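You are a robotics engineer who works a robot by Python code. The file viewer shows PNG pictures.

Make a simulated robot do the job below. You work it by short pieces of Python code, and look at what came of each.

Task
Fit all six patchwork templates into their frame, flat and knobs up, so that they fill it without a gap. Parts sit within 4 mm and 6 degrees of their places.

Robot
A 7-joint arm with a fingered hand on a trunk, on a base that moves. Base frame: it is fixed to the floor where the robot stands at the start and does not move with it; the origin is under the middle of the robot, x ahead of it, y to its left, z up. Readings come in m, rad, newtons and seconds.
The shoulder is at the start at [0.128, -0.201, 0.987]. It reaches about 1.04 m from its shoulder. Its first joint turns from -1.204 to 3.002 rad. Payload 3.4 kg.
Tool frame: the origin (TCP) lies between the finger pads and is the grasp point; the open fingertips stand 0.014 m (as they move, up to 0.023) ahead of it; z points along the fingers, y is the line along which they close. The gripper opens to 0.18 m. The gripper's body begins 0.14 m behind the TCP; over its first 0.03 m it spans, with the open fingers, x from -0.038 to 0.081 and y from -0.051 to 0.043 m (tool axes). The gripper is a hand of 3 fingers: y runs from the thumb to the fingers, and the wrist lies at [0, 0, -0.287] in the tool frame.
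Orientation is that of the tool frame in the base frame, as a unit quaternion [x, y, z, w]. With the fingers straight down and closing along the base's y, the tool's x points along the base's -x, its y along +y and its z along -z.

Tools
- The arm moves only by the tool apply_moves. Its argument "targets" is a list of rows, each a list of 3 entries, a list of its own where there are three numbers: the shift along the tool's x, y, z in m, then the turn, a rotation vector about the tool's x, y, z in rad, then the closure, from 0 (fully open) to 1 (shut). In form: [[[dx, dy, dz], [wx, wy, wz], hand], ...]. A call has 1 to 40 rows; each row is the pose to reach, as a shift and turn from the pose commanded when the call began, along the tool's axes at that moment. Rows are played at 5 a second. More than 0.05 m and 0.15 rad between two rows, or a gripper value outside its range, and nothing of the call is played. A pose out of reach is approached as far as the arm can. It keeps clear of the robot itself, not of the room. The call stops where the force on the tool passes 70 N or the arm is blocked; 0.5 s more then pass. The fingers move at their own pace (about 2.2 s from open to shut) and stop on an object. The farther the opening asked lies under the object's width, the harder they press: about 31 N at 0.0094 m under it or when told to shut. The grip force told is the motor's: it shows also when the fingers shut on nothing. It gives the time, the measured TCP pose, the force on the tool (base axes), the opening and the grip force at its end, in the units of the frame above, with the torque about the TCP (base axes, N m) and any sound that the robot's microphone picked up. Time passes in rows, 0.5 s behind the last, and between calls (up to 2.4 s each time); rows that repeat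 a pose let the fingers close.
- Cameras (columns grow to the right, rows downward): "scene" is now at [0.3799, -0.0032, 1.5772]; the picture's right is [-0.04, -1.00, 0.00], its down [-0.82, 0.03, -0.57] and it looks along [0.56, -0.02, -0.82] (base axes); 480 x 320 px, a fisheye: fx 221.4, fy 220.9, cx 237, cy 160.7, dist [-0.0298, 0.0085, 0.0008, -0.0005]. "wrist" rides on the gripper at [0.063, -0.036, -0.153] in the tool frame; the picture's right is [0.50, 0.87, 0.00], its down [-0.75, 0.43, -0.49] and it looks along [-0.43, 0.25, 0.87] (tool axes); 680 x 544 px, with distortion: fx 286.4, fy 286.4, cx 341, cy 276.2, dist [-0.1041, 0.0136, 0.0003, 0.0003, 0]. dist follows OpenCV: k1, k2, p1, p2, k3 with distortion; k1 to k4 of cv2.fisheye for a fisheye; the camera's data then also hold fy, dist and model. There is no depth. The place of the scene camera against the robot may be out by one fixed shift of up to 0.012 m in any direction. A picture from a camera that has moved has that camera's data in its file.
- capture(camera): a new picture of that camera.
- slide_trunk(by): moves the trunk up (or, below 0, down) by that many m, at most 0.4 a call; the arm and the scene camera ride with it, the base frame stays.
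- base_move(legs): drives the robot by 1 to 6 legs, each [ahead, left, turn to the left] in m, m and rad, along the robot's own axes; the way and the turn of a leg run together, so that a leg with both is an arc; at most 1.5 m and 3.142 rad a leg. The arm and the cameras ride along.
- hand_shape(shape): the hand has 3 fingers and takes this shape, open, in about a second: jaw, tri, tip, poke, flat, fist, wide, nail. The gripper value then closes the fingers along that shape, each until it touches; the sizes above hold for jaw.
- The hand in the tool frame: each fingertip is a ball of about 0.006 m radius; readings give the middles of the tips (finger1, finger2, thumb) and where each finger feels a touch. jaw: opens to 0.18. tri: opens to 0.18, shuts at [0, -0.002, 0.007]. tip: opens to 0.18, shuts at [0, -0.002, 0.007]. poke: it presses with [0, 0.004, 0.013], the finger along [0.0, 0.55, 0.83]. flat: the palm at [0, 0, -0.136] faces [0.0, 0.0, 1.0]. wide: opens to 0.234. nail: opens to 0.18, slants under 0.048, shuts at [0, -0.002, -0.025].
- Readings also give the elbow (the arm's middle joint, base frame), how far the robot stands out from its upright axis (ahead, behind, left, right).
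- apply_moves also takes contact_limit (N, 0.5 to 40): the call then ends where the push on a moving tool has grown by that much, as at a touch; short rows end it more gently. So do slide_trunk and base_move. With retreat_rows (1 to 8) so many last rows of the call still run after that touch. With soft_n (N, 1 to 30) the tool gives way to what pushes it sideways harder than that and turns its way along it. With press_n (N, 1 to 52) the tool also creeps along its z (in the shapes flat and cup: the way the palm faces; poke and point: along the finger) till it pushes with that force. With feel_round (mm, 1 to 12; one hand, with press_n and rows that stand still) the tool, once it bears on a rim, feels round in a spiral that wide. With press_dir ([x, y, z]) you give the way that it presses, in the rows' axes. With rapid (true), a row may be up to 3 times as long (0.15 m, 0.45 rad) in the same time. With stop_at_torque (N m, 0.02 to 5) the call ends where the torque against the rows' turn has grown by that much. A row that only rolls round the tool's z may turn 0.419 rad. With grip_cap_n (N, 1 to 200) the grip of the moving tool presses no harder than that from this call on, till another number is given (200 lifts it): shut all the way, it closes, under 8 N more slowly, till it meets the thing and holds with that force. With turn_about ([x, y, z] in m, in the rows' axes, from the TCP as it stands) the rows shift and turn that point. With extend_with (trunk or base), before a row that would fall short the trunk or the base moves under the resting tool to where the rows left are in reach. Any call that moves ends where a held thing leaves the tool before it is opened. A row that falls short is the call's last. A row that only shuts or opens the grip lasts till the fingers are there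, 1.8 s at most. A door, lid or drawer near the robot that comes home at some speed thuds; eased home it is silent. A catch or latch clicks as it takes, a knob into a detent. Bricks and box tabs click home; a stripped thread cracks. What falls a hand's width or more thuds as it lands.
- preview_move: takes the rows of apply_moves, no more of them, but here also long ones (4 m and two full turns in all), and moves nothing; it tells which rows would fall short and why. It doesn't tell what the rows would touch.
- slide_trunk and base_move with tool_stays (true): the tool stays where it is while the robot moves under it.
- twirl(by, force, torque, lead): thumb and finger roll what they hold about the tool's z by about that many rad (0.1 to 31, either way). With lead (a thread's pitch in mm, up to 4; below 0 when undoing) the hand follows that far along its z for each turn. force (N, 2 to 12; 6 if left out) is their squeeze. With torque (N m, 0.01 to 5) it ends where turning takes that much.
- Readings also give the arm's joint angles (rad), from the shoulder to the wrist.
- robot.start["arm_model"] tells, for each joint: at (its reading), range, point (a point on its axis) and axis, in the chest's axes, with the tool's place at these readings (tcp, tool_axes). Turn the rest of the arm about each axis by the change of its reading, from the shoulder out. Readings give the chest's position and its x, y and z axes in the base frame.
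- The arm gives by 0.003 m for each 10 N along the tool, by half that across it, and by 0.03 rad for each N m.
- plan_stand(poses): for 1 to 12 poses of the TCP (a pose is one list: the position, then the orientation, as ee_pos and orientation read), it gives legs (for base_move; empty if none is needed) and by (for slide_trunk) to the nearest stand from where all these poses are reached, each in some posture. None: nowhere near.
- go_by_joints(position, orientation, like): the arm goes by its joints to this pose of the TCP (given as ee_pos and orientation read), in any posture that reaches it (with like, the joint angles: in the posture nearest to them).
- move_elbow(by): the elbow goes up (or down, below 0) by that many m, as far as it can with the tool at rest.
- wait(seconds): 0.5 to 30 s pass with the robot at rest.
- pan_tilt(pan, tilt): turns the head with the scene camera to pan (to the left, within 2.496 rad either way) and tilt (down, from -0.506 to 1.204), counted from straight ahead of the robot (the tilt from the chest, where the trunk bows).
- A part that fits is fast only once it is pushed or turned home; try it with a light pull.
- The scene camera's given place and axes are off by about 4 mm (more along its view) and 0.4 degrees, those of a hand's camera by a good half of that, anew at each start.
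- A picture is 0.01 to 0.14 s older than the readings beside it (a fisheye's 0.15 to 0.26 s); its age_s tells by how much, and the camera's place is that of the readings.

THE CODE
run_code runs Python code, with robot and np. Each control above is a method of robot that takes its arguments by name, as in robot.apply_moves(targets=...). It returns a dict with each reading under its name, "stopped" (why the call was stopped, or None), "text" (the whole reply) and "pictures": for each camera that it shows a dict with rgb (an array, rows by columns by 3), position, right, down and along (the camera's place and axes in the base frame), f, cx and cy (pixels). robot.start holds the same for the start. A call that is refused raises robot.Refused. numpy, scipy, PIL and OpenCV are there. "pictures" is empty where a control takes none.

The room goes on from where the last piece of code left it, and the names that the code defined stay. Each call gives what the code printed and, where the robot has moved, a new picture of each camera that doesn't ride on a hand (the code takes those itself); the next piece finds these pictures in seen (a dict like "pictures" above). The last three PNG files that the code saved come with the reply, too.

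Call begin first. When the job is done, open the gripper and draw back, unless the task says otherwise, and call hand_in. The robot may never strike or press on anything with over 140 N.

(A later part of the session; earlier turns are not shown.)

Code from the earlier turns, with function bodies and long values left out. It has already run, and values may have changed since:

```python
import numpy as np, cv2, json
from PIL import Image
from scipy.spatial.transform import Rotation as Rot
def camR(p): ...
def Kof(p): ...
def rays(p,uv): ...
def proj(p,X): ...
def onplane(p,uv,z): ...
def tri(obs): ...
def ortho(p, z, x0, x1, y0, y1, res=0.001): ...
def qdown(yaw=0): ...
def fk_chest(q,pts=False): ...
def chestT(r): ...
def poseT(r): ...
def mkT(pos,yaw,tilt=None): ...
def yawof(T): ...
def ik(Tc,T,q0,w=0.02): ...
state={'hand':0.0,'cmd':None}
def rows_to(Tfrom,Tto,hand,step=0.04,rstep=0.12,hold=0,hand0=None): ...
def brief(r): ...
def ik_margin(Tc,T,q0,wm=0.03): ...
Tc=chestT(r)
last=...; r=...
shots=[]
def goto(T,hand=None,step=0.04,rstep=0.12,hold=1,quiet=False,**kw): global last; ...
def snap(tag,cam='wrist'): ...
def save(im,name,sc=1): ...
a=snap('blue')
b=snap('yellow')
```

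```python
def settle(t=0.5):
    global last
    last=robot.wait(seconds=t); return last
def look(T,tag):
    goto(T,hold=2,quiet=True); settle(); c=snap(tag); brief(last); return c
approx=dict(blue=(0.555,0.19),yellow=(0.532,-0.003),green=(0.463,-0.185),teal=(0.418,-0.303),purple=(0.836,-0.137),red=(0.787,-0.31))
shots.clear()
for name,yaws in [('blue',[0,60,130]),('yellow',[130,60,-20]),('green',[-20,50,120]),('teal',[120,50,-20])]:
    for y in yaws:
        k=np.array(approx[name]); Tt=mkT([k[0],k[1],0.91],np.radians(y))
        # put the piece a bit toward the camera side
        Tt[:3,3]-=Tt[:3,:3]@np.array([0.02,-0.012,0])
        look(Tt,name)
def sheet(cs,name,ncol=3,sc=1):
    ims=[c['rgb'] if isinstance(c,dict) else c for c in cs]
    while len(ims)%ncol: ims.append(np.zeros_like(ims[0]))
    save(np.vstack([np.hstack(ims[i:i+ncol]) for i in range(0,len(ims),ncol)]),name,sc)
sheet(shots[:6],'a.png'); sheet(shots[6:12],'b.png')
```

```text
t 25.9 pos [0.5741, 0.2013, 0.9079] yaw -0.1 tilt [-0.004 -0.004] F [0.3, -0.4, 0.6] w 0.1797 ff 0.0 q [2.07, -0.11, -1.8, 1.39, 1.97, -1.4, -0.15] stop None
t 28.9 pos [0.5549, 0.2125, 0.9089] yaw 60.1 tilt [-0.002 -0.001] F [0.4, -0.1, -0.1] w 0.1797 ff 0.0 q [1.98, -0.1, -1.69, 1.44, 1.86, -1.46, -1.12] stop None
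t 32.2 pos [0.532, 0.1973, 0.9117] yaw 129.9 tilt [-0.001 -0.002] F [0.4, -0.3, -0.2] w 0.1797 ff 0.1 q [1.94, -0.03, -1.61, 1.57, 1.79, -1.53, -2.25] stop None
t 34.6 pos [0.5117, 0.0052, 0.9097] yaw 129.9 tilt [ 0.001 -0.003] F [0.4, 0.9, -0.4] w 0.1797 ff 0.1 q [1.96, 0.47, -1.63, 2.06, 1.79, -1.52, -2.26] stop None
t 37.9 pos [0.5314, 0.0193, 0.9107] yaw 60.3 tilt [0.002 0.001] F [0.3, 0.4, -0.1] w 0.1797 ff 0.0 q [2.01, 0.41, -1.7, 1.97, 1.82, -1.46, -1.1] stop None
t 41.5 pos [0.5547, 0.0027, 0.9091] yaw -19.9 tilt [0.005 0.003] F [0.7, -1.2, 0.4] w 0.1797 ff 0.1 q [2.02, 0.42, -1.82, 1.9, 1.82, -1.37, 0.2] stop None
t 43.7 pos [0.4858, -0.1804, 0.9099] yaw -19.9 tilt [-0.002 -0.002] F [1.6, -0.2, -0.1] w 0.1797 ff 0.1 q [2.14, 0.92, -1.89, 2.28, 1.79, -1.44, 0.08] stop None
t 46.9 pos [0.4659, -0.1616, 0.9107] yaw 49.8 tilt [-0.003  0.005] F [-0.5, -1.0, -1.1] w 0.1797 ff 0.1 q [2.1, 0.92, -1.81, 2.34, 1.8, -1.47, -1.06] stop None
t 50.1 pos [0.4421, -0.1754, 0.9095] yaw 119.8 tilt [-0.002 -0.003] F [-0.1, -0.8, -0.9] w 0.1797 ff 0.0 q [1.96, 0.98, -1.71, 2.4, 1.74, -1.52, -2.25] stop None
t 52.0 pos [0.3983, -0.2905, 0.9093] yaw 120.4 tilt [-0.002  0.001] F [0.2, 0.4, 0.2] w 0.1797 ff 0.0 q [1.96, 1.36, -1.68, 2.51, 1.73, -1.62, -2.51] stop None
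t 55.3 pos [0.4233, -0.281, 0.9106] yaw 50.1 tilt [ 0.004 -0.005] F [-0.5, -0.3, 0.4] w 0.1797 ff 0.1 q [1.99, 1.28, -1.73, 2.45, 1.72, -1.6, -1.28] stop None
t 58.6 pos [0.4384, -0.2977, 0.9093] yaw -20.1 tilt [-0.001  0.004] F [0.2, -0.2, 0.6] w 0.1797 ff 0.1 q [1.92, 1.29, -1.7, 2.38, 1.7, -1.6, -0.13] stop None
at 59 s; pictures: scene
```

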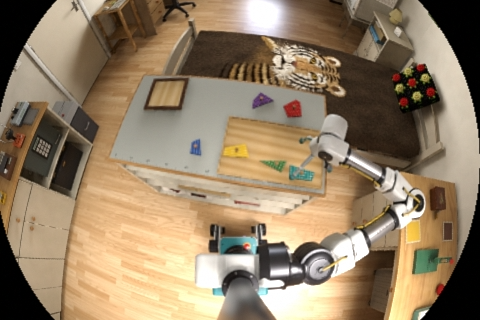

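View /workdir/runs/start0/a.png

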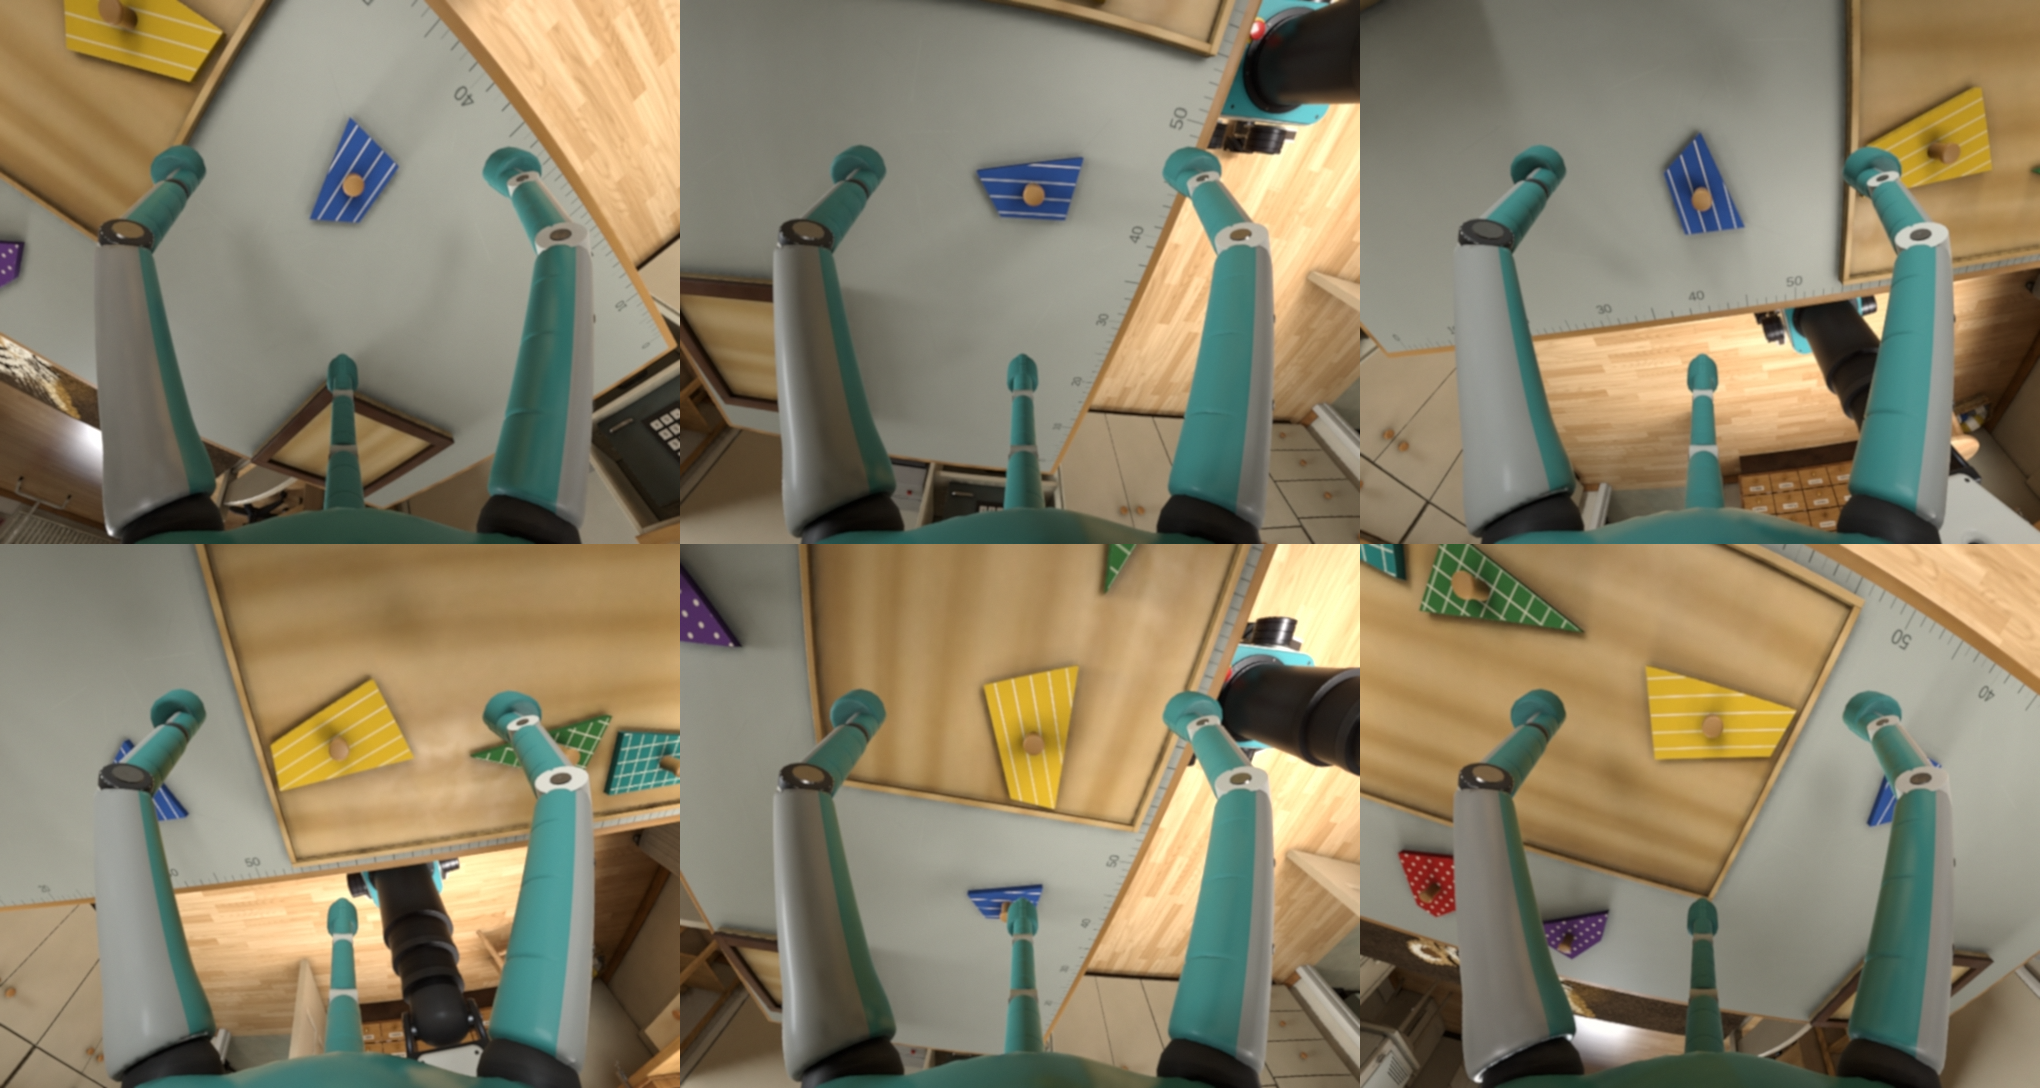

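View /workdir/runs/start0/b.png

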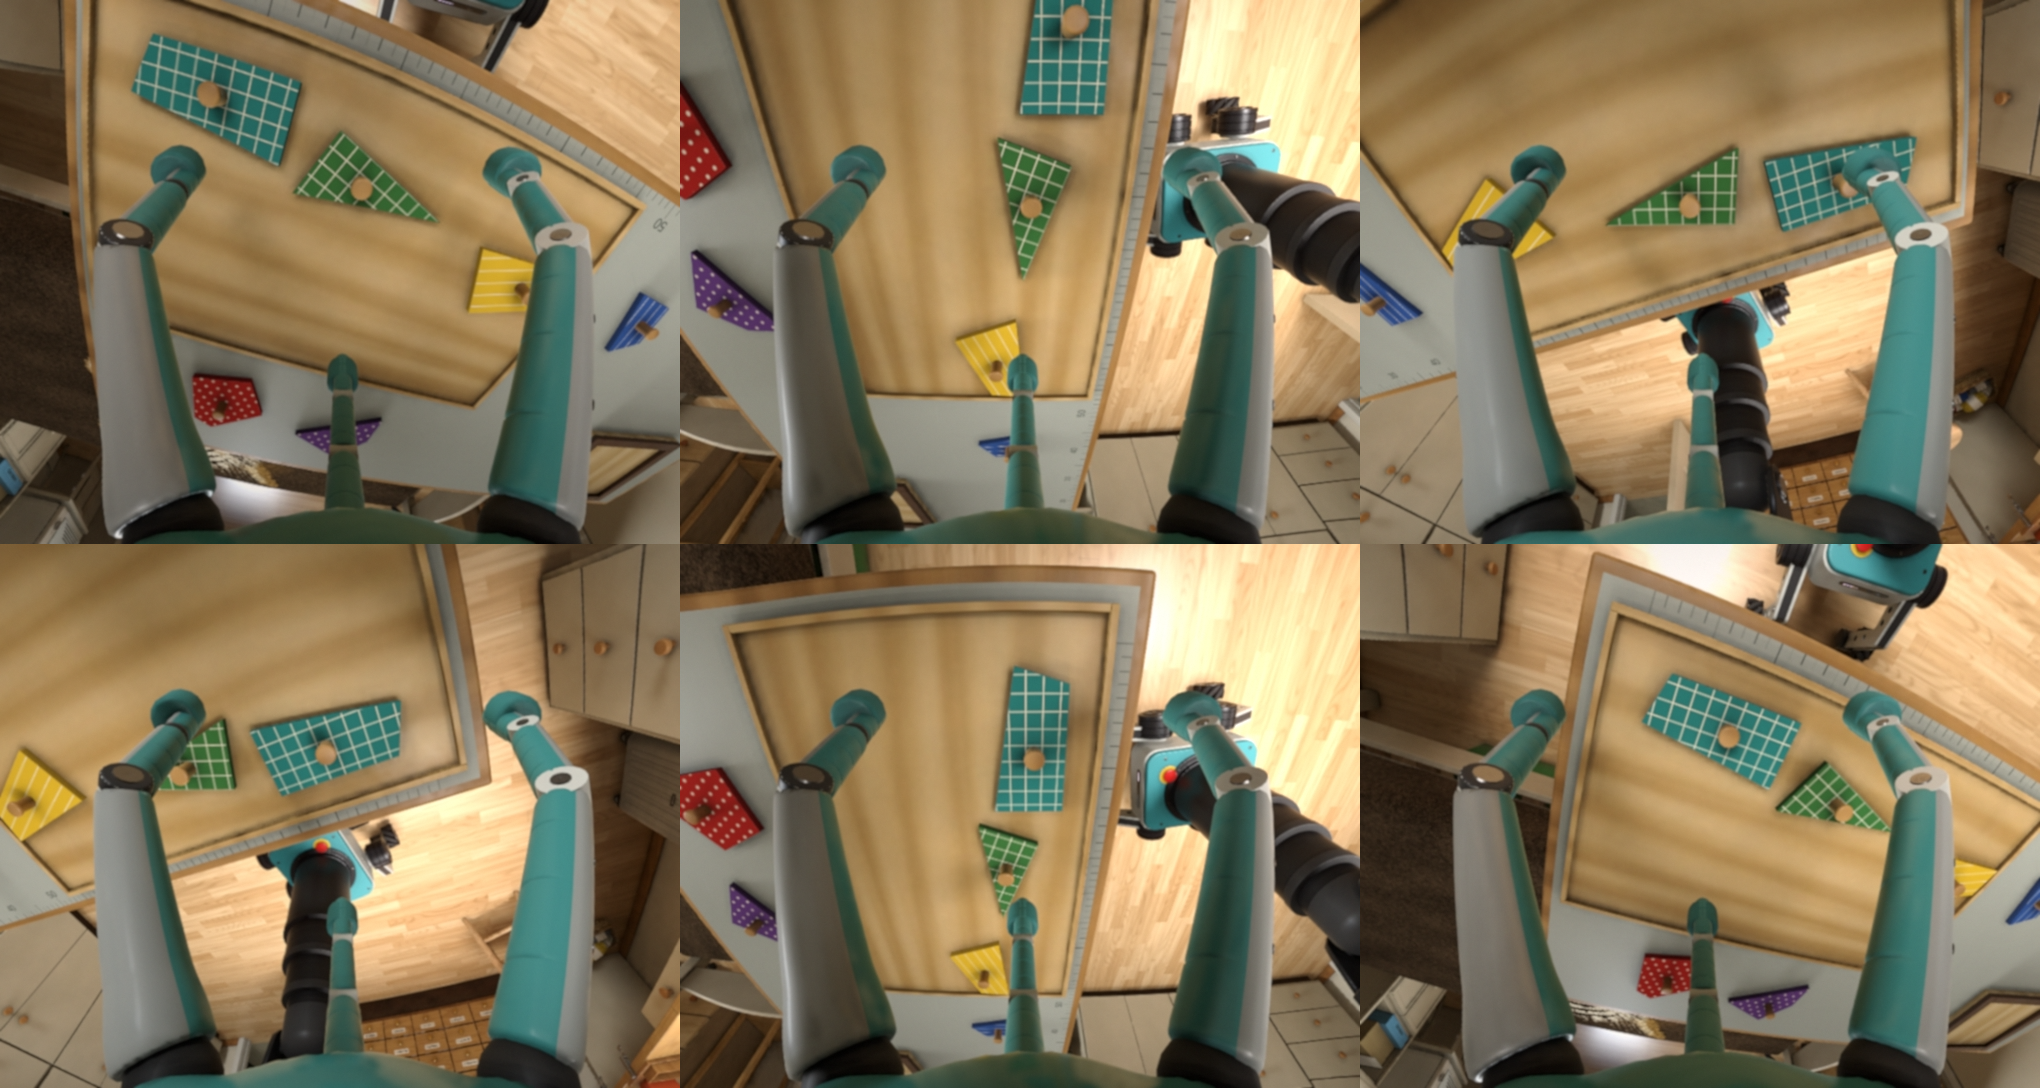

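```python
goto(mkT([0.65,-0.28,0.96],0))
last=robot.slide_trunk(by=-0.12,tool_stays=True); brief(last); print(last['chest position'])
for name,yaws in [('red',[-30,45,120]),('purple',[130,60,-10])]:
    for y in yaws:
        k=np.array(approx[name]); Tt=mkT([min(k[0],0.80),k[1],0.91],np.radians(y))
        Tt[:3,3]-=Tt[:3,:3]@np.array([0.01,-0.006,0])
        Tt[0,3]=min(Tt[0,3],0.80)
        pv=robot.preview_move(targets=rows_to(poseT(last),Tt,0))['text']
        if 'would fall short' in pv: print(name,y,pv); continue
        look(Tt,name)
sheet(shots[12:18],'c.png',3,0.9)
```

```text
t 60.6 pos [0.6516, -0.2796, 0.9598] yaw -0.0 tilt [ 0.    -0.002] F [0.4, 0.9, 0.3] w 0.1797 ff 0.1 q [1.9, 0.82, -1.64, 1.63, 1.72, -1.66, -0.77] stop None
t 62.9 pos [0.6513, -0.2805, 0.9604] yaw -0.1 tilt [0.002 0.002] F [-0.7, 1.0, -0.8] w 0.1797 ff 0.1 q [2.23, 0.87, -1.51, 1.7, 1.86, -1.87, -0.69] stop None
[0.0885, -0.0056, 1.0397]
t 65.5 pos [0.7997, -0.3095, 0.9105] yaw -30.0 tilt [ 0.003 -0.003] F [-1.3, 0.0, -0.1] w 0.1797 ff 0.0 q [2.14, 0.53, -1.64, 0.99, 1.73, -1.76, -0.59] stop None
t 68.9 pos [0.7889, -0.2985, 0.9093] yaw 44.8 tilt [-0.006  0.004] F [0.4, 0.3, 0.5] w 0.1797 ff 0.1 q [2.13, 0.56, -1.61, 1.06, 1.72, -1.78, -1.84] stop None
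red 120 would fall short: row 11 (row 11: joint 7 at its end (1 is at the shoulder); short by 0.001 m and 0.122 rad; another posture of the arm reaches the last pose; with extend_with the robot looks for a place from which the rows are in reach)
fingertips at the last pose, as now bent (base frame): [[0.778, -0.401, 0.904], [0.694, -0.258, 0.903], [0.86, -0.257, 0.904]]
purple 130 would fall short: row 13 (row 13: joint 7 at its end (1 is at the shoulder); short by 0.009 m and 0.087 rad; another posture of the arm reaches the last pose; with extend_with the robot looks for a place from which the rows are in reach)
fingertips at the last pose, as now bent (base frame): [[0.806, -0.228, 0.904], [0.698, -0.102, 0.903], [0.862, -0.072, 0.903]]
t 71.4 pos [0.7994, -0.1261, 0.9105] yaw 60.3 tilt [ 0.003 -0.005] F [0.2, -0.1, -0.5] w 0.1797 ff 0.1 q [2.1, 0.3, -1.56, 1.01, 1.72, -1.76, -1.89] stop None
t 74.7 pos [0.8006, -0.1323, 0.9096] yaw -10.0 tilt [0.    0.002] F [0.5, -0.8, -0.4] w 0.1797 ff 0.0 q [2.13, 0.3, -1.61, 1.01, 1.77, -1.74, -0.68] stop None
at 75 s; pictures: scene, c.png
```

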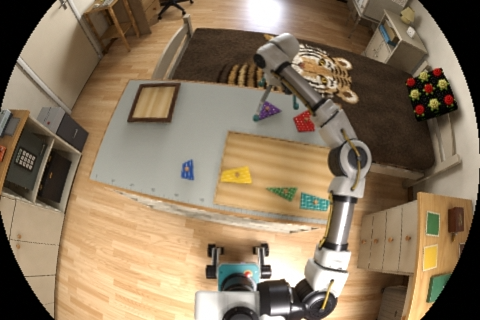

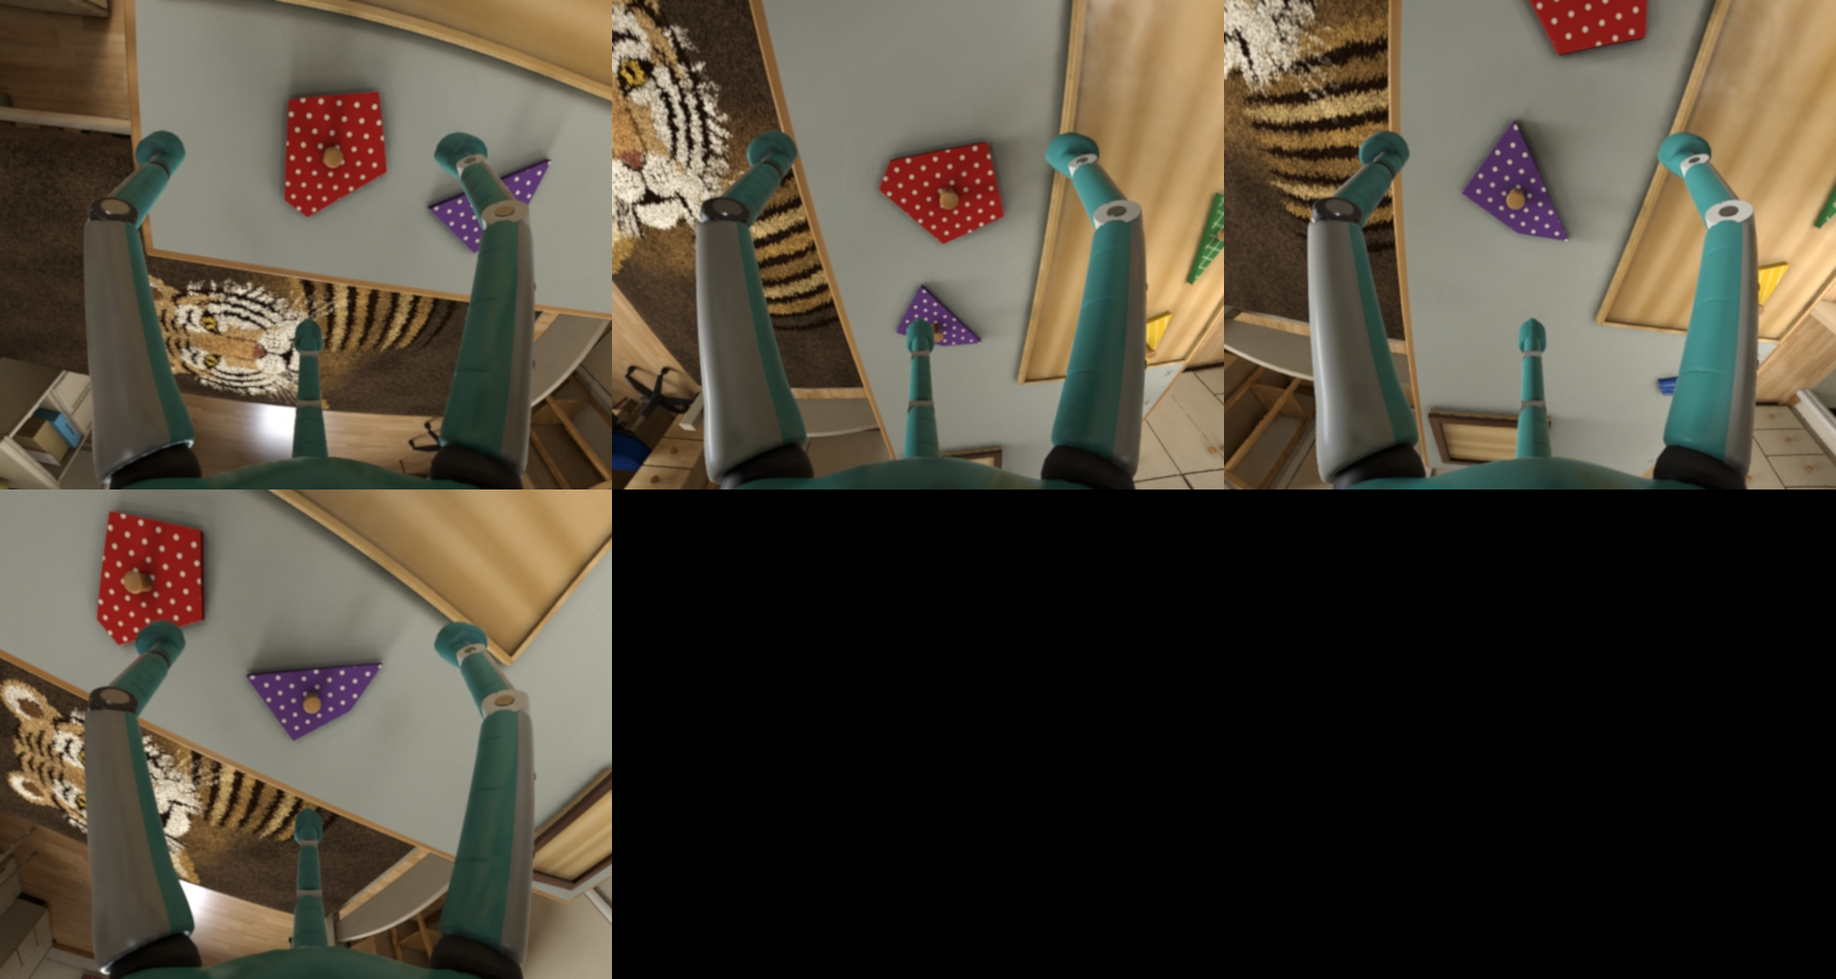

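```python
look(mkT([0.80,-0.15,0.90],np.radians(-110)),'purple')
look(mkT([0.78,-0.32,0.90],np.radians(-110)),'red')
def crop(c,X,half=75,sc=4):
    u=proj(c,[X])[0].round().astype(int)
    im=cv2.copyMakeBorder(c['rgb'],200,200,200,200,cv2.BORDER_CONSTANT)
    im=im[u[1]+200-half:u[1]+200+half,u[0]+200-half:u[0]+200+half]
    return cv2.resize(im,None,fx=sc,fy=sc,interpolation=cv2.INTER_CUBIC)
sheet([crop(shots[i],list(approx[shots[i]['tag']])+[0.805],80,3.5) for i in (1,4,7,10,13,16)],'c.png',3)
sheet([crop(shots[7],list(approx['red'])+[0.805],60,5),crop(shots[8],list(approx['blue'])+[0.805],60,5),crop(shots[9],list(approx['yellow'])+[0.805],60,5)],'d.png',3)
```

```text
t 79.2 pos [0.7995, -0.1509, 0.8987] yaw -110.0 tilt [-0.005  0.004] F [-0.4, -1.2, -0.3] w 0.1797 ff 0.1 q [2.16, 0.33, -1.74, 1.02, 1.86, -1.67, 1.03] stop None
t 81.3 pos [0.7799, -0.3208, 0.9015] yaw -110.0 tilt [ 0.002 -0.006] F [0.0, -0.1, -0.3] w 0.1797 ff 0.1 q [2.22, 0.61, -1.8, 1.13, 1.83, -1.68, 0.85] stop None
at 81 s; pictures: scene, c.png, d.png
```

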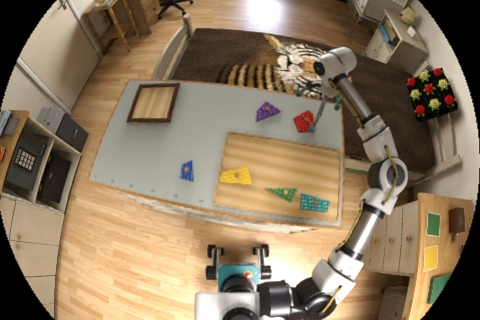

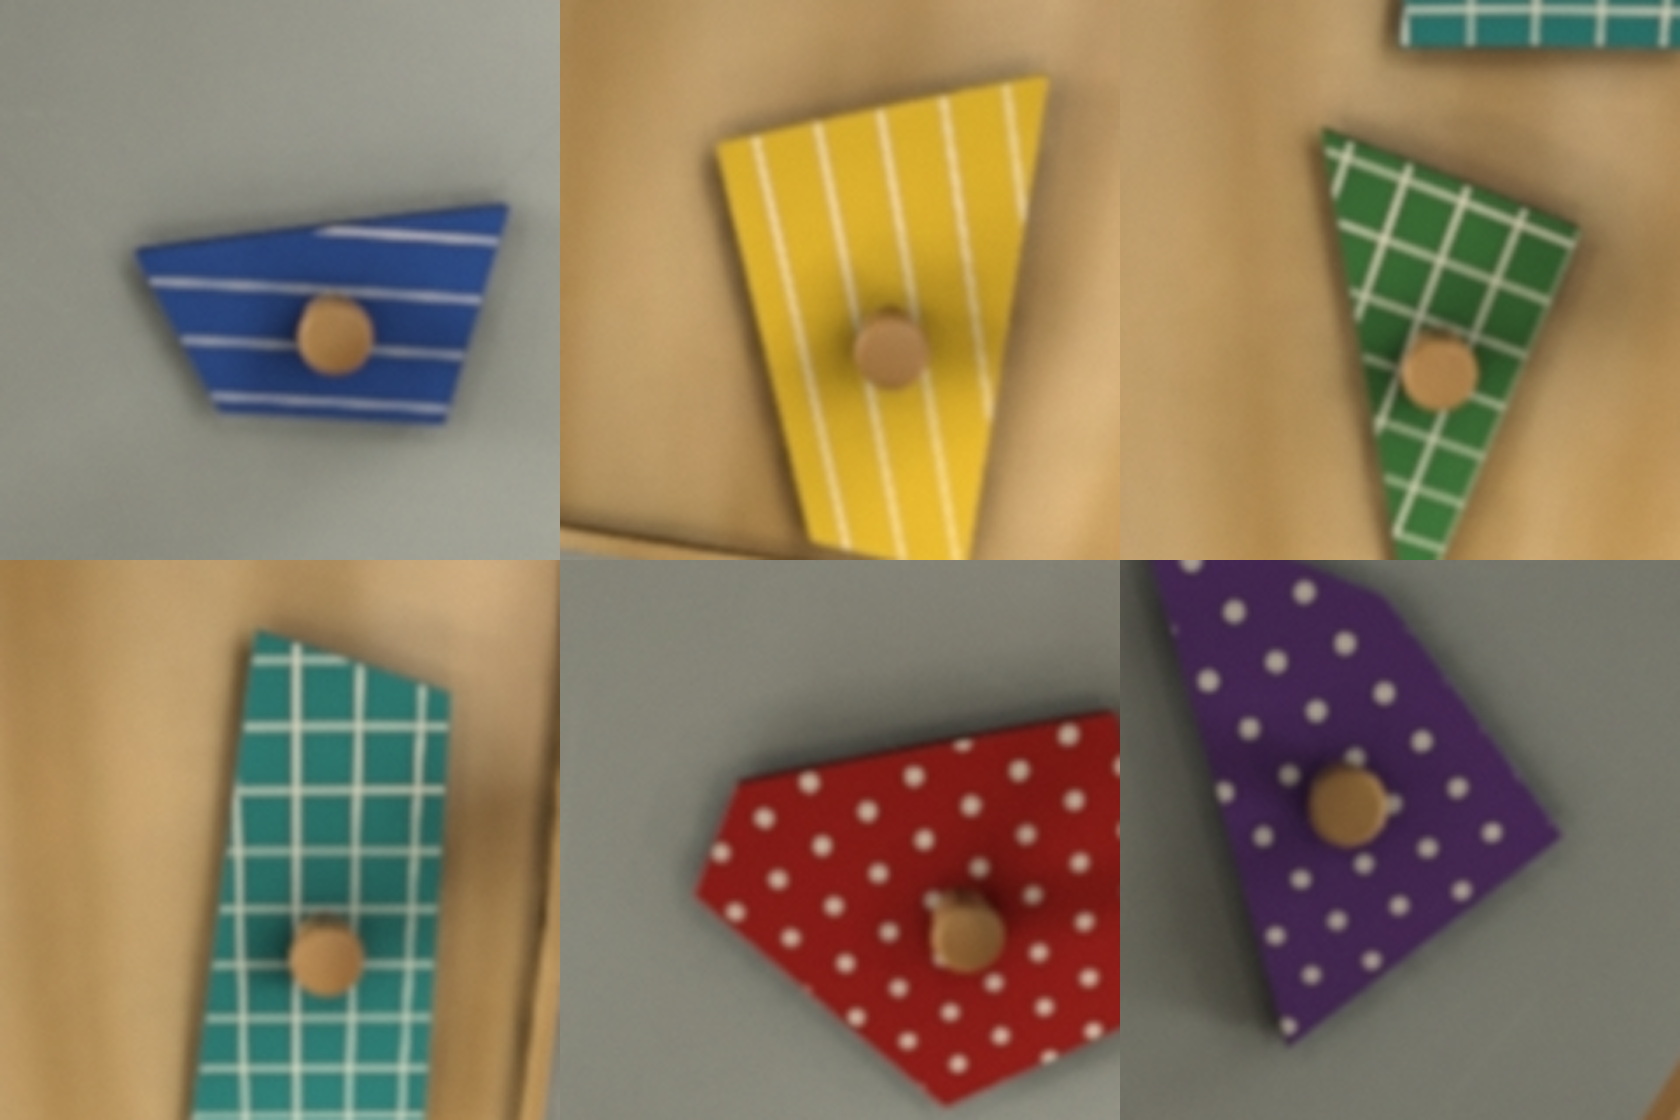

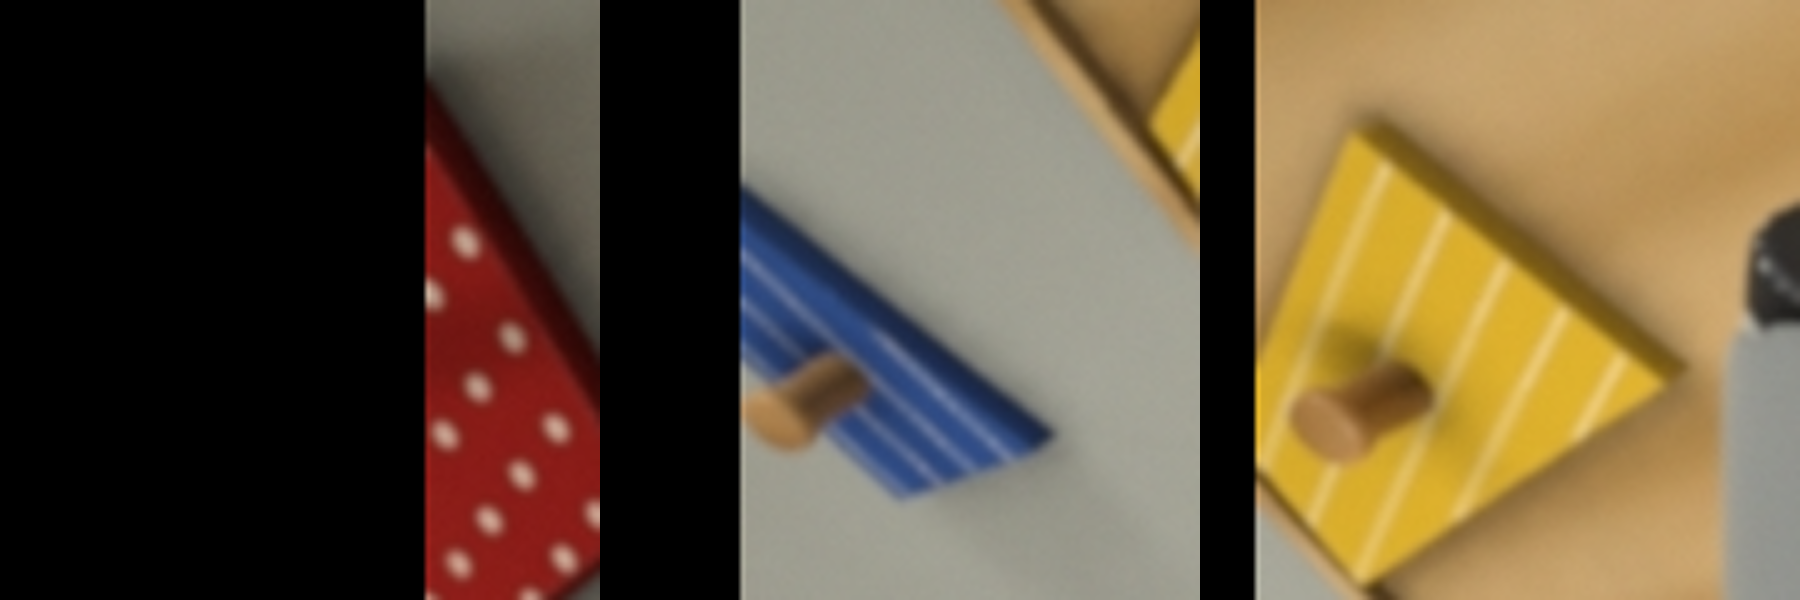

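```python
for i,c in enumerate(shots):
    Tc_=np.eye(4); Tc_[:3,:3]=camR(c); Tc_[:3,3]=c['position']
    X=np.linalg.inv(poseT(c['r']))@Tc_
    print(i,c['tag'],np.round(X[:3,3],4),np.round(Rot.from_matrix(X[:3,:3]).as_rotvec(),4))
def orthoc(c,z,ctr,half=0.085,res=0.0004): return ortho(c,z,ctr[0]-half,ctr[0]+half-1e-9,ctr[1]-half,ctr[1]+half-1e-9,res)
names=['blue','yellow','green','teal','red','purple']
ims=[]
for n in names:
    cs=[c for c in shots if c['tag']==n]
    o=[orthoc(c,0.803,approx[n]) for c in cs]
    ims.append(np.mean(o,0).astype(np.uint8))
sheet(ims,'c.png',3)
```

```text
0 blue [ 0.066  -0.037  -0.1538] [-0.4666 -0.2689  1.0228]
1 blue [ 0.0626 -0.0342 -0.1539] [-0.4692 -0.2682  1.021 ]
2 blue [ 0.0617 -0.0366 -0.1538] [-0.4668 -0.2693  1.0226]
3 yellow [ 0.0627 -0.035  -0.1554] [-0.4653 -0.2701  1.0226]
4 yellow [ 0.0625 -0.0352 -0.1519] [-0.47   -0.2702  1.0232]
5 yellow [ 0.0641 -0.0378 -0.1543] [-0.4632 -0.2658  1.0225]
6 green [ 0.0631 -0.0368 -0.1539] [-0.4677 -0.2683  1.0244]
7 green [ 0.0631 -0.0371 -0.154 ] [-0.4641 -0.2689  1.0213]
8 green [ 0.0625 -0.0372 -0.1528] [-0.4671 -0.2694  1.0235]
9 teal [ 0.0632 -0.037  -0.1535] [-0.4648 -0.2679  1.0251]
10 teal [ 0.0639 -0.0349 -0.1537] [-0.4656 -0.2685  1.0251]
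11 teal [ 0.0635 -0.0358 -0.1547] [-0.4627 -0.2708  1.0227]
12 red [ 0.0643 -0.0365 -0.1538] [-0.4647 -0.2681  1.023 ]
13 red [ 0.0645 -0.0366 -0.1545] [-0.4665 -0.2686  1.0223]
14 purple [ 0.063  -0.0361 -0.1531] [-0.4679 -0.2699  1.0209]
15 purple [ 0.0643 -0.036  -0.1529] [-0.4679 -0.2694  1.0223]
16 purple [ 0.0642 -0.0379 -0.1544] [-0.4697 -0.2702  1.0241]
17 red [ 0.0633 -0.038  -0.1532] [-0.4651 -0.2691  1.0245]
at 81 s; pictures: c.png
```

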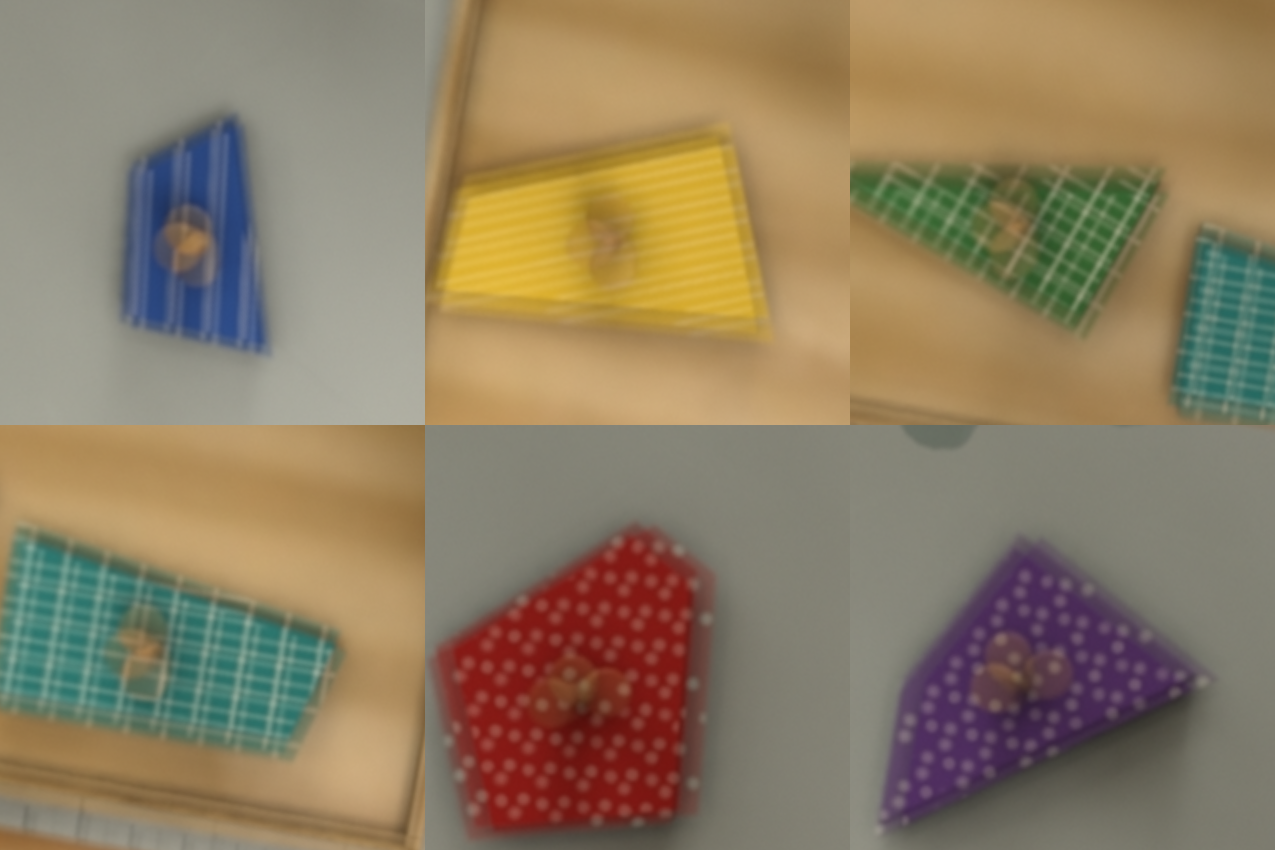

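```python
import time
from scipy import ndimage as ndi
def colormask(im,n):
    hsv=cv2.cvtColor(im,cv2.COLOR_RGB2HSV).astype(int); H,S,V=hsv[...,0],hsv[...,1],hsv[...,2]
    m={'blue':(H>100)&(H<122)&(S>90),'yellow':(H>=20)&(H<32)&(S>165),'green':(H>42)&(H<75)&(S>70),'teal':(H>76)&(H<97)&(S>80),
       'red':((H<6)|(H>170))&(S>140),'purple':(H>125)&(H<160)&(S>70)}[n]
    return m
def hullmask(im,n):
    m=colormask(im,n).astype(np.uint8)
    m=cv2.morphologyEx(m,cv2.MORPH_OPEN,np.ones((3,3),np.uint8))
    m2=cv2.morphologyEx(m,cv2.MORPH_CLOSE,np.ones((15,15),np.uint8))
    l,k=ndi.label(m2); big=np.argmax(np.bincount(l.ravel())[1:])+1
    pts=np.argwhere((l==big)&(m>0))[:,::-1]
    h=cv2.convexHull(pts.astype(np.int32)); out=np.zeros_like(m); cv2.fillConvexPoly(out,h,1); return out,h[:,0]
approx=dict(blue=(0.551,0.199),yellow=(0.526,0.012),green=(0.465,-0.157),teal=(0.414,-0.275),purple=(0.815,-0.125),red=(0.765,-0.285))
ims=[];ztop={}
for n in names:
    cs=[c for c in shots if c['tag']==n]
    best=[]
    for z in np.arange(0.800,0.835,0.001):
        o=[orthoc(c,z,approx[n],0.09,0.0006) for c in cs]
        g=[cv2.cvtColor(x,cv2.COLOR_RGB2GRAY).astype(float) for x in o]
        g=[(x-x.mean())/x.mean() for x in g]; g=[x-ndi.gaussian_filter(x,6) for x in g]
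        best.append((np.var(g,0).mean()/np.mean(np.square(g)),z))
    e,z=min(best); ztop[n]=z; print(n,z,e)
    ims.append(np.mean([orthoc(c,z,approx[n],0.09,0.0003) for c in cs],0).astype(np.uint8))
sheet(ims,'c.png',3)
```

```text
blue 0.8340000000000001 0.26834302026570617
yellow 0.8270000000000001 0.20980881615542868
green 0.8280000000000001 0.3842615828972204
teal 0.8230000000000001 0.47152699307366114
red 0.8240000000000001 0.48383974127684903
purple 0.8240000000000001 0.41870971506245525
at 81 s; pictures: c.png
```

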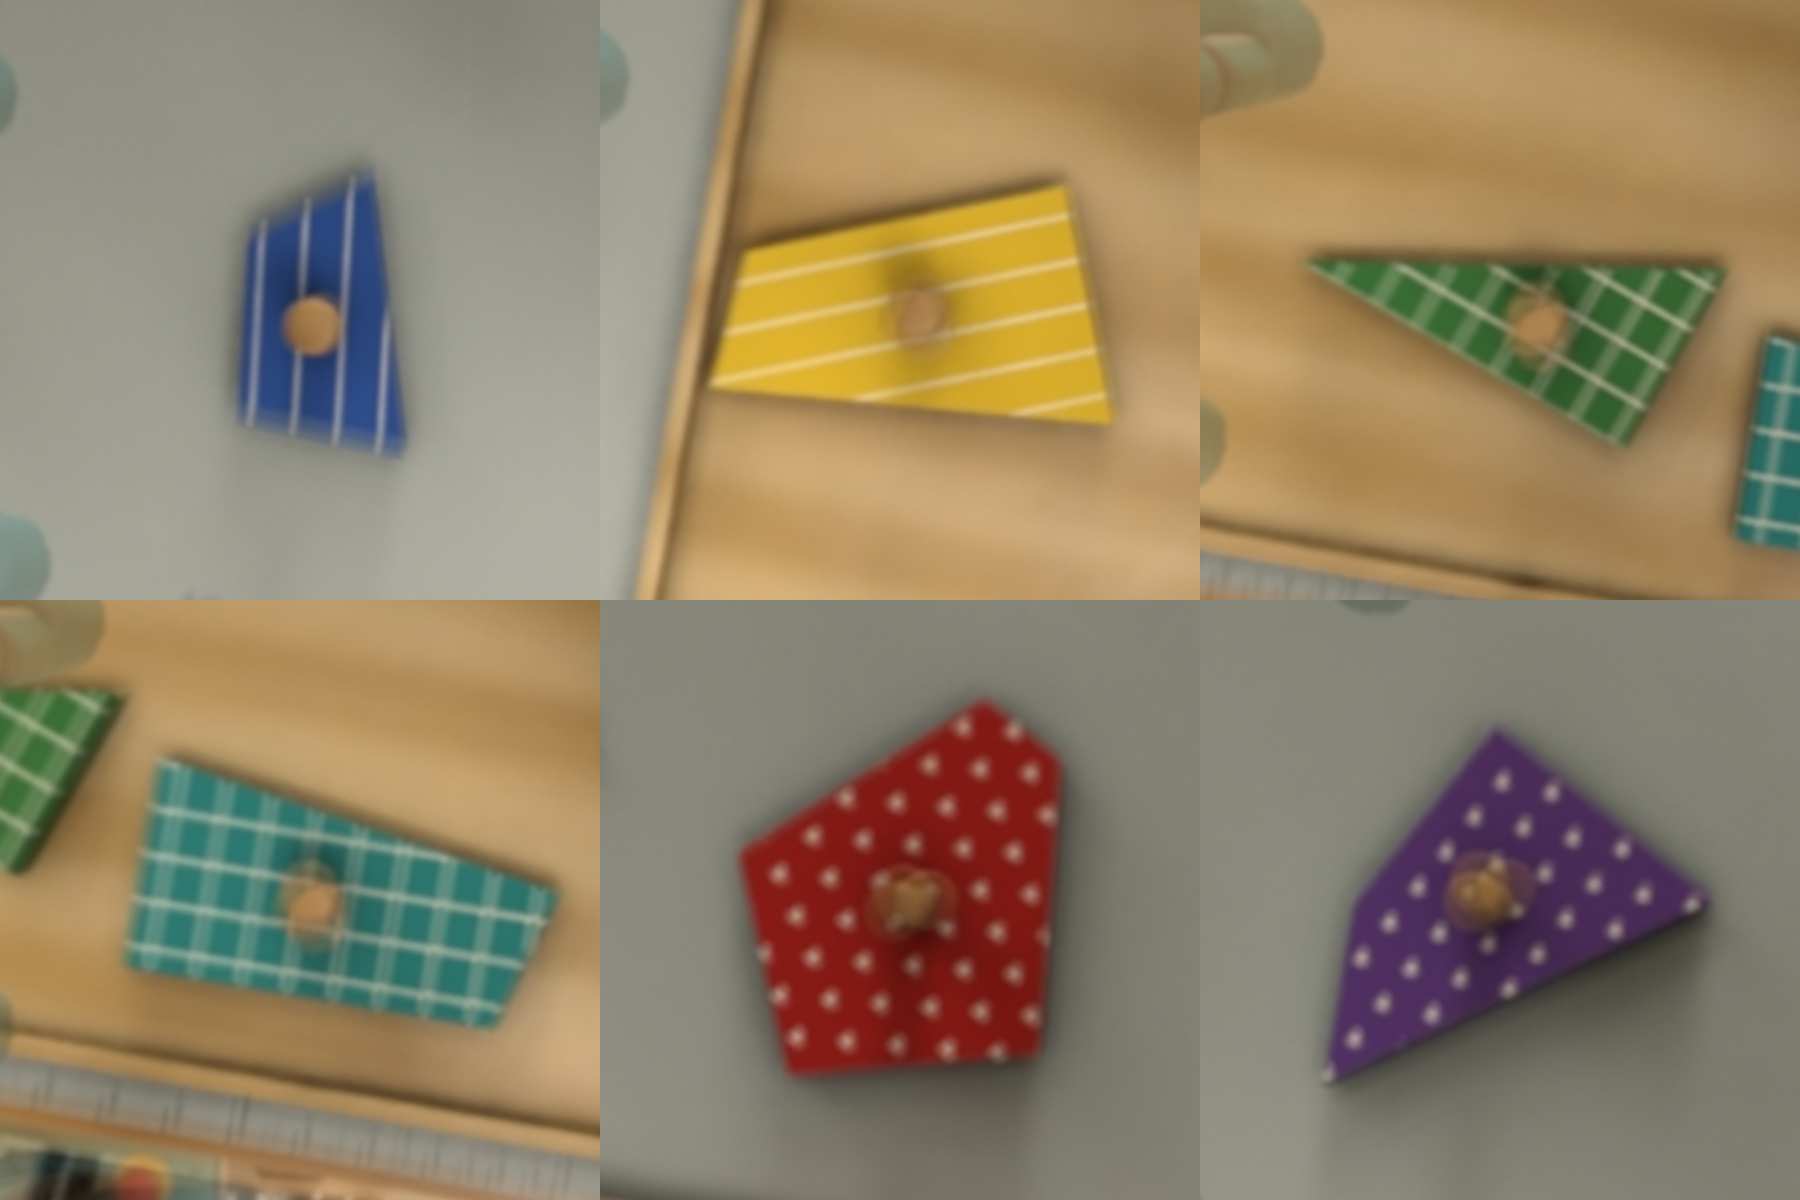

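```python
px=dict(blue=[(372,168),(405,452),(238,422),(250,230)],yellow=[(466,184),(512,423),(109,387),(144,252)],green=[(107,262),(525,270),(425,447)],
 teal=[(162,158),(560,292),(496,428),(127,367)],red=[(386,98),(463,165),(440,455),(189,476),(141,253)],purple=[(297,128),(511,303),(125,483),(155,305)])
def area(P): return 0.5*np.sum(P[:,0]*np.roll(P[:,1],-1)-P[:,1]*np.roll(P[:,0],-1))
def centroid(P):
    Q=np.roll(P,-1,0); cr=P[:,0]*Q[:,1]-P[:,1]*Q[:,0]; return ((P+Q)*cr[:,None]).sum(0)/(3*cr.sum())
poly={}
for n in names:
    a=np.array(px[n],float); P=np.c_[approx[n][0]+0.09-a[:,1]*0.0003,approx[n][1]+0.09-a[:,0]*0.0003]
    if area(P)<0: P=P[::-1]
    poly[n]=P
def describe(P):
    E=np.roll(P,-1,0)-P; L=np.linalg.norm(E,axis=1); an=np.arctan2(E[:,1],E[:,0]); ia=180-np.degrees((an-np.roll(an,1))%(2*np.pi))
    return ' '.join('<%.1f> %.1f'%(a,l*1000) for a,l in zip(ia,L))
for n in names: print(n,describe(poly[n]),'area',round(area(poly[n])*1e6))
print(np.sqrt(sum(area(poly[n]) for n in names)))
# finger mask (open hand)
fm=np.zeros((544,680),np.uint8)
for pg in ([(146,165),(160,143),(195,140),(210,170),(196,200),(158,250),(185,370),(220,490),(228,530),(228,544),(98,544),(92,240),(100,218),(125,210),(150,190)],
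           [(478,165),(492,143),(528,142),(546,168),(548,190),(570,216),(594,228),(598,544),(474,544),(476,505),(490,490),(530,250),(505,200),(485,185)],
           [(323,375),(335,350),(350,350),(362,375),(368,510),(320,510)],[(130,544),(230,515),(340,503),(450,515),(560,544)]):
    cv2.fillPoly(fm,[np.array(pg,np.int32)],1)
fmask_open=cv2.dilate(fm,np.ones((9,9),np.uint8))
im=shots[0]['rgb'].copy(); im[fmask_open>0]//=2; save(im,'c.png')

def corr(c,he,dv=None):
    # camera with mount correction he (t in camera axes, rotvec in camera axes) and a per-view correction
    R=camR(c); t=np.array(c['position'])+R@he[:3]; R=R@Rot.from_rotvec(he[3:6]).as_matrix()
    if dv is not None: t=t+dv[:3]; R=Rot.from_rotvec(dv[3:]).as_matrix()@R
    d=dict(c); d['position']=t; d['right'],d['down'],d['along']=R.T; return d
def samp(img,uv):
    sh=uv.shape[:-1]; u=uv.reshape(-1,2)
    return np.stack([ndi.map_coordinates(img[...,k],[u[:,1],u[:,0]],order=1,mode='nearest') for k in range(img.shape[2])],-1).reshape(*sh,-1)
def chroma(v):
    return v/np.maximum(v.sum(-1,keepdims=True),1)
def pcol(v,n):
    return colormask(np.clip(v,0,255).astype(np.uint8).reshape(-1,1,3),n).reshape(v.shape[:-1])
def edge_obs(c,V,down,n,search=5,mask=None,spacing=2.5,margin=3.5,facing_max=0.8):
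    """V: top face vertices (k,3), ccw seen from above; down: vector from top to bottom face. returns list (edge, kind, uv)"""
    img=c['rgb'].astype(np.float32); out=[]; k=len(V)
    ctr=proj(c,[V.mean(0)])[0]
    for i in range(k):
        A,B=V[i],V[(i+1)%k]; ab=proj(c,[A,B]); L=np.linalg.norm(ab[1]-ab[0])
        if (ab<-50).any() or L<2*margin+2 or L>600: continue
        ts=np.arange(margin,L-margin,spacing)/L; X=A+ts[:,None]*(B-A); U=proj(c,X); U2=proj(c,X+(B-A)*0.01)
        tg=U2-U; tg/=np.linalg.norm(tg,axis=1)[:,None]; nr=np.c_[tg[:,1],-tg[:,0]]
        if np.dot(nr[len(nr)//2],U[len(U)//2]-ctr)<0: nr=-nr
        side=((proj(c,X+down)-U)*nr).sum(1)
        sw=np.median(side)
        kind=0 if sw<facing_max else 1
        if kind==1: U=U+nr*side[:,None]
        off=np.arange(-search-3,search+3.01,0.25)
        G=U[:,None,:]+off[None,:,None]*nr[:,None,:]
        ok=(G[...,0].min(1)>2)&(G[...,0].max(1)<677)&(G[...,1].min(1)>2)&(G[...,1].max(1)<541)
        if mask is not None: ok&=samp(mask[...,None].astype(np.float32),G)[...,0].max(1)<0.5
        if not ok.any(): continue
        Pf=samp(img,G)
        for j in np.where(ok)[0]:
            pf=Pf[j]; m=pcol(pf,n)
            if not m.any(): continue
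            e=np.where(m)[0].max()
            for it in range(3):
                if e<10 or e>len(off)-11: e=None;break
                ci=pf[e-10]; co=pf[e+10]
                if kind==0: f=pf; a_,b_=ci,co
                else: f=chroma(pf); a_,b_=chroma(ci),chroma(co)
                d=a_-b_; al=((f-b_)@d)/max(d@d,1e-9)
                pos=off[e-10]+np.trapezoid(np.clip(al[e-10:e+11],-0.1,1.1),dx=0.25)
                e=int(round((pos-off[0])/0.25))
            if e is None or e<12 or e>len(off)-11: continue
            if not m[e-12:e-5].all(): continue
            ch=chroma(pf[e-12:e-5])
            if np.abs(ch-ch[0]).max()>0.05: continue
            if m[e+10]: continue
            out.append((i,kind,*(U[j]+nr[j]*pos),sw))
    return np.array(out).reshape(-1,5)
def edge_res(c,V,down,ob):
    # pixel distance of observed points from the projected model edge
    if len(ob)==0: return np.zeros(0)
    if 'nrm' not in c: pass
    d=rays(c,ob[:,2:4]); i=ob[:,0].astype(int); A=V[i]+ob[:,1:2]*down; B=V[(i+1)%len(V)]+ob[:,1:2]*down
    N=np.cross(A-c['position'],B-c['position']); N/=np.linalg.norm(N,axis=1)[:,None]
    return (N*d).sum(1)*c['f']
def V3(P,z): return np.c_[P,np.full(len(P),z)]
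he=np.zeros(6); zt={n:(0.822 if n in('blue','red','purple') else 0.827) for n in names}; th=0.007
def overlay(c,items,sc=2,obs=None):
    im=cv2.resize(c['rgb'],None,fx=sc,fy=sc,interpolation=cv2.INTER_CUBIC)
    for V,col in items:
        for i in range(len(V)):
            X=V[i]+np.linspace(0,1,12)[:,None]*(V[(i+1)%len(V)]-V[i]); u=(proj(c,X)+0.5)*sc-0.5
            if (u<-100).any() or np.abs(u).max()>5000: continue
            cv2.polylines(im,[(u*16).round().astype(np.int32)],False,col,1,cv2.LINE_AA,4)
    if obs is not None:
        for o in obs: cv2.circle(im,tuple((((o[2:4]+0.5)*sc-0.5)*16).round().astype(int)),20,(255,0,255) if o[1] else (0,255,255),-1,cv2.LINE_AA,4)
    return im
ims=[]
for i in (4,6):
    c=shots[i]; ob=np.vstack([edge_obs(c,V3(poly[n],zt[n]),np.array([0,0,-th]),n,7,fmask_open) for n in names])
    ims.append(overlay(c,[(V3(poly[n],zt[n]),(255,255,255)) for n in names],2,ob)[:800,200:1160])
sheet(ims,'d.png',2)
```

```text
blue <120.5> 57.7 <96.6> 50.9 <73.2> 85.8 <69.7> 41.1 area 3110
yellow <116.5> 41.8 <80.6> 121.4 <74.0> 73.0 <89.0> 98.7 area 6109
green <89.3> 61.0 <61.6> 125.4 <29.1> 110.4 area 3365
teal <89.9> 112.2 <105.8> 45.1 <83.4> 126.0 <80.9> 63.6 area 6388
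red <110.2> 68.4 <97.4> 75.6 <99.3> 87.3 <126.5> 30.6 <106.7> 87.0 area 7951
purple <150.8> 54.2 <55.4> 127.8 <64.3> 82.9 <89.5> 68.1 area 5672
0.1805414356872129
at 81 s; pictures: c.png, d.png
```

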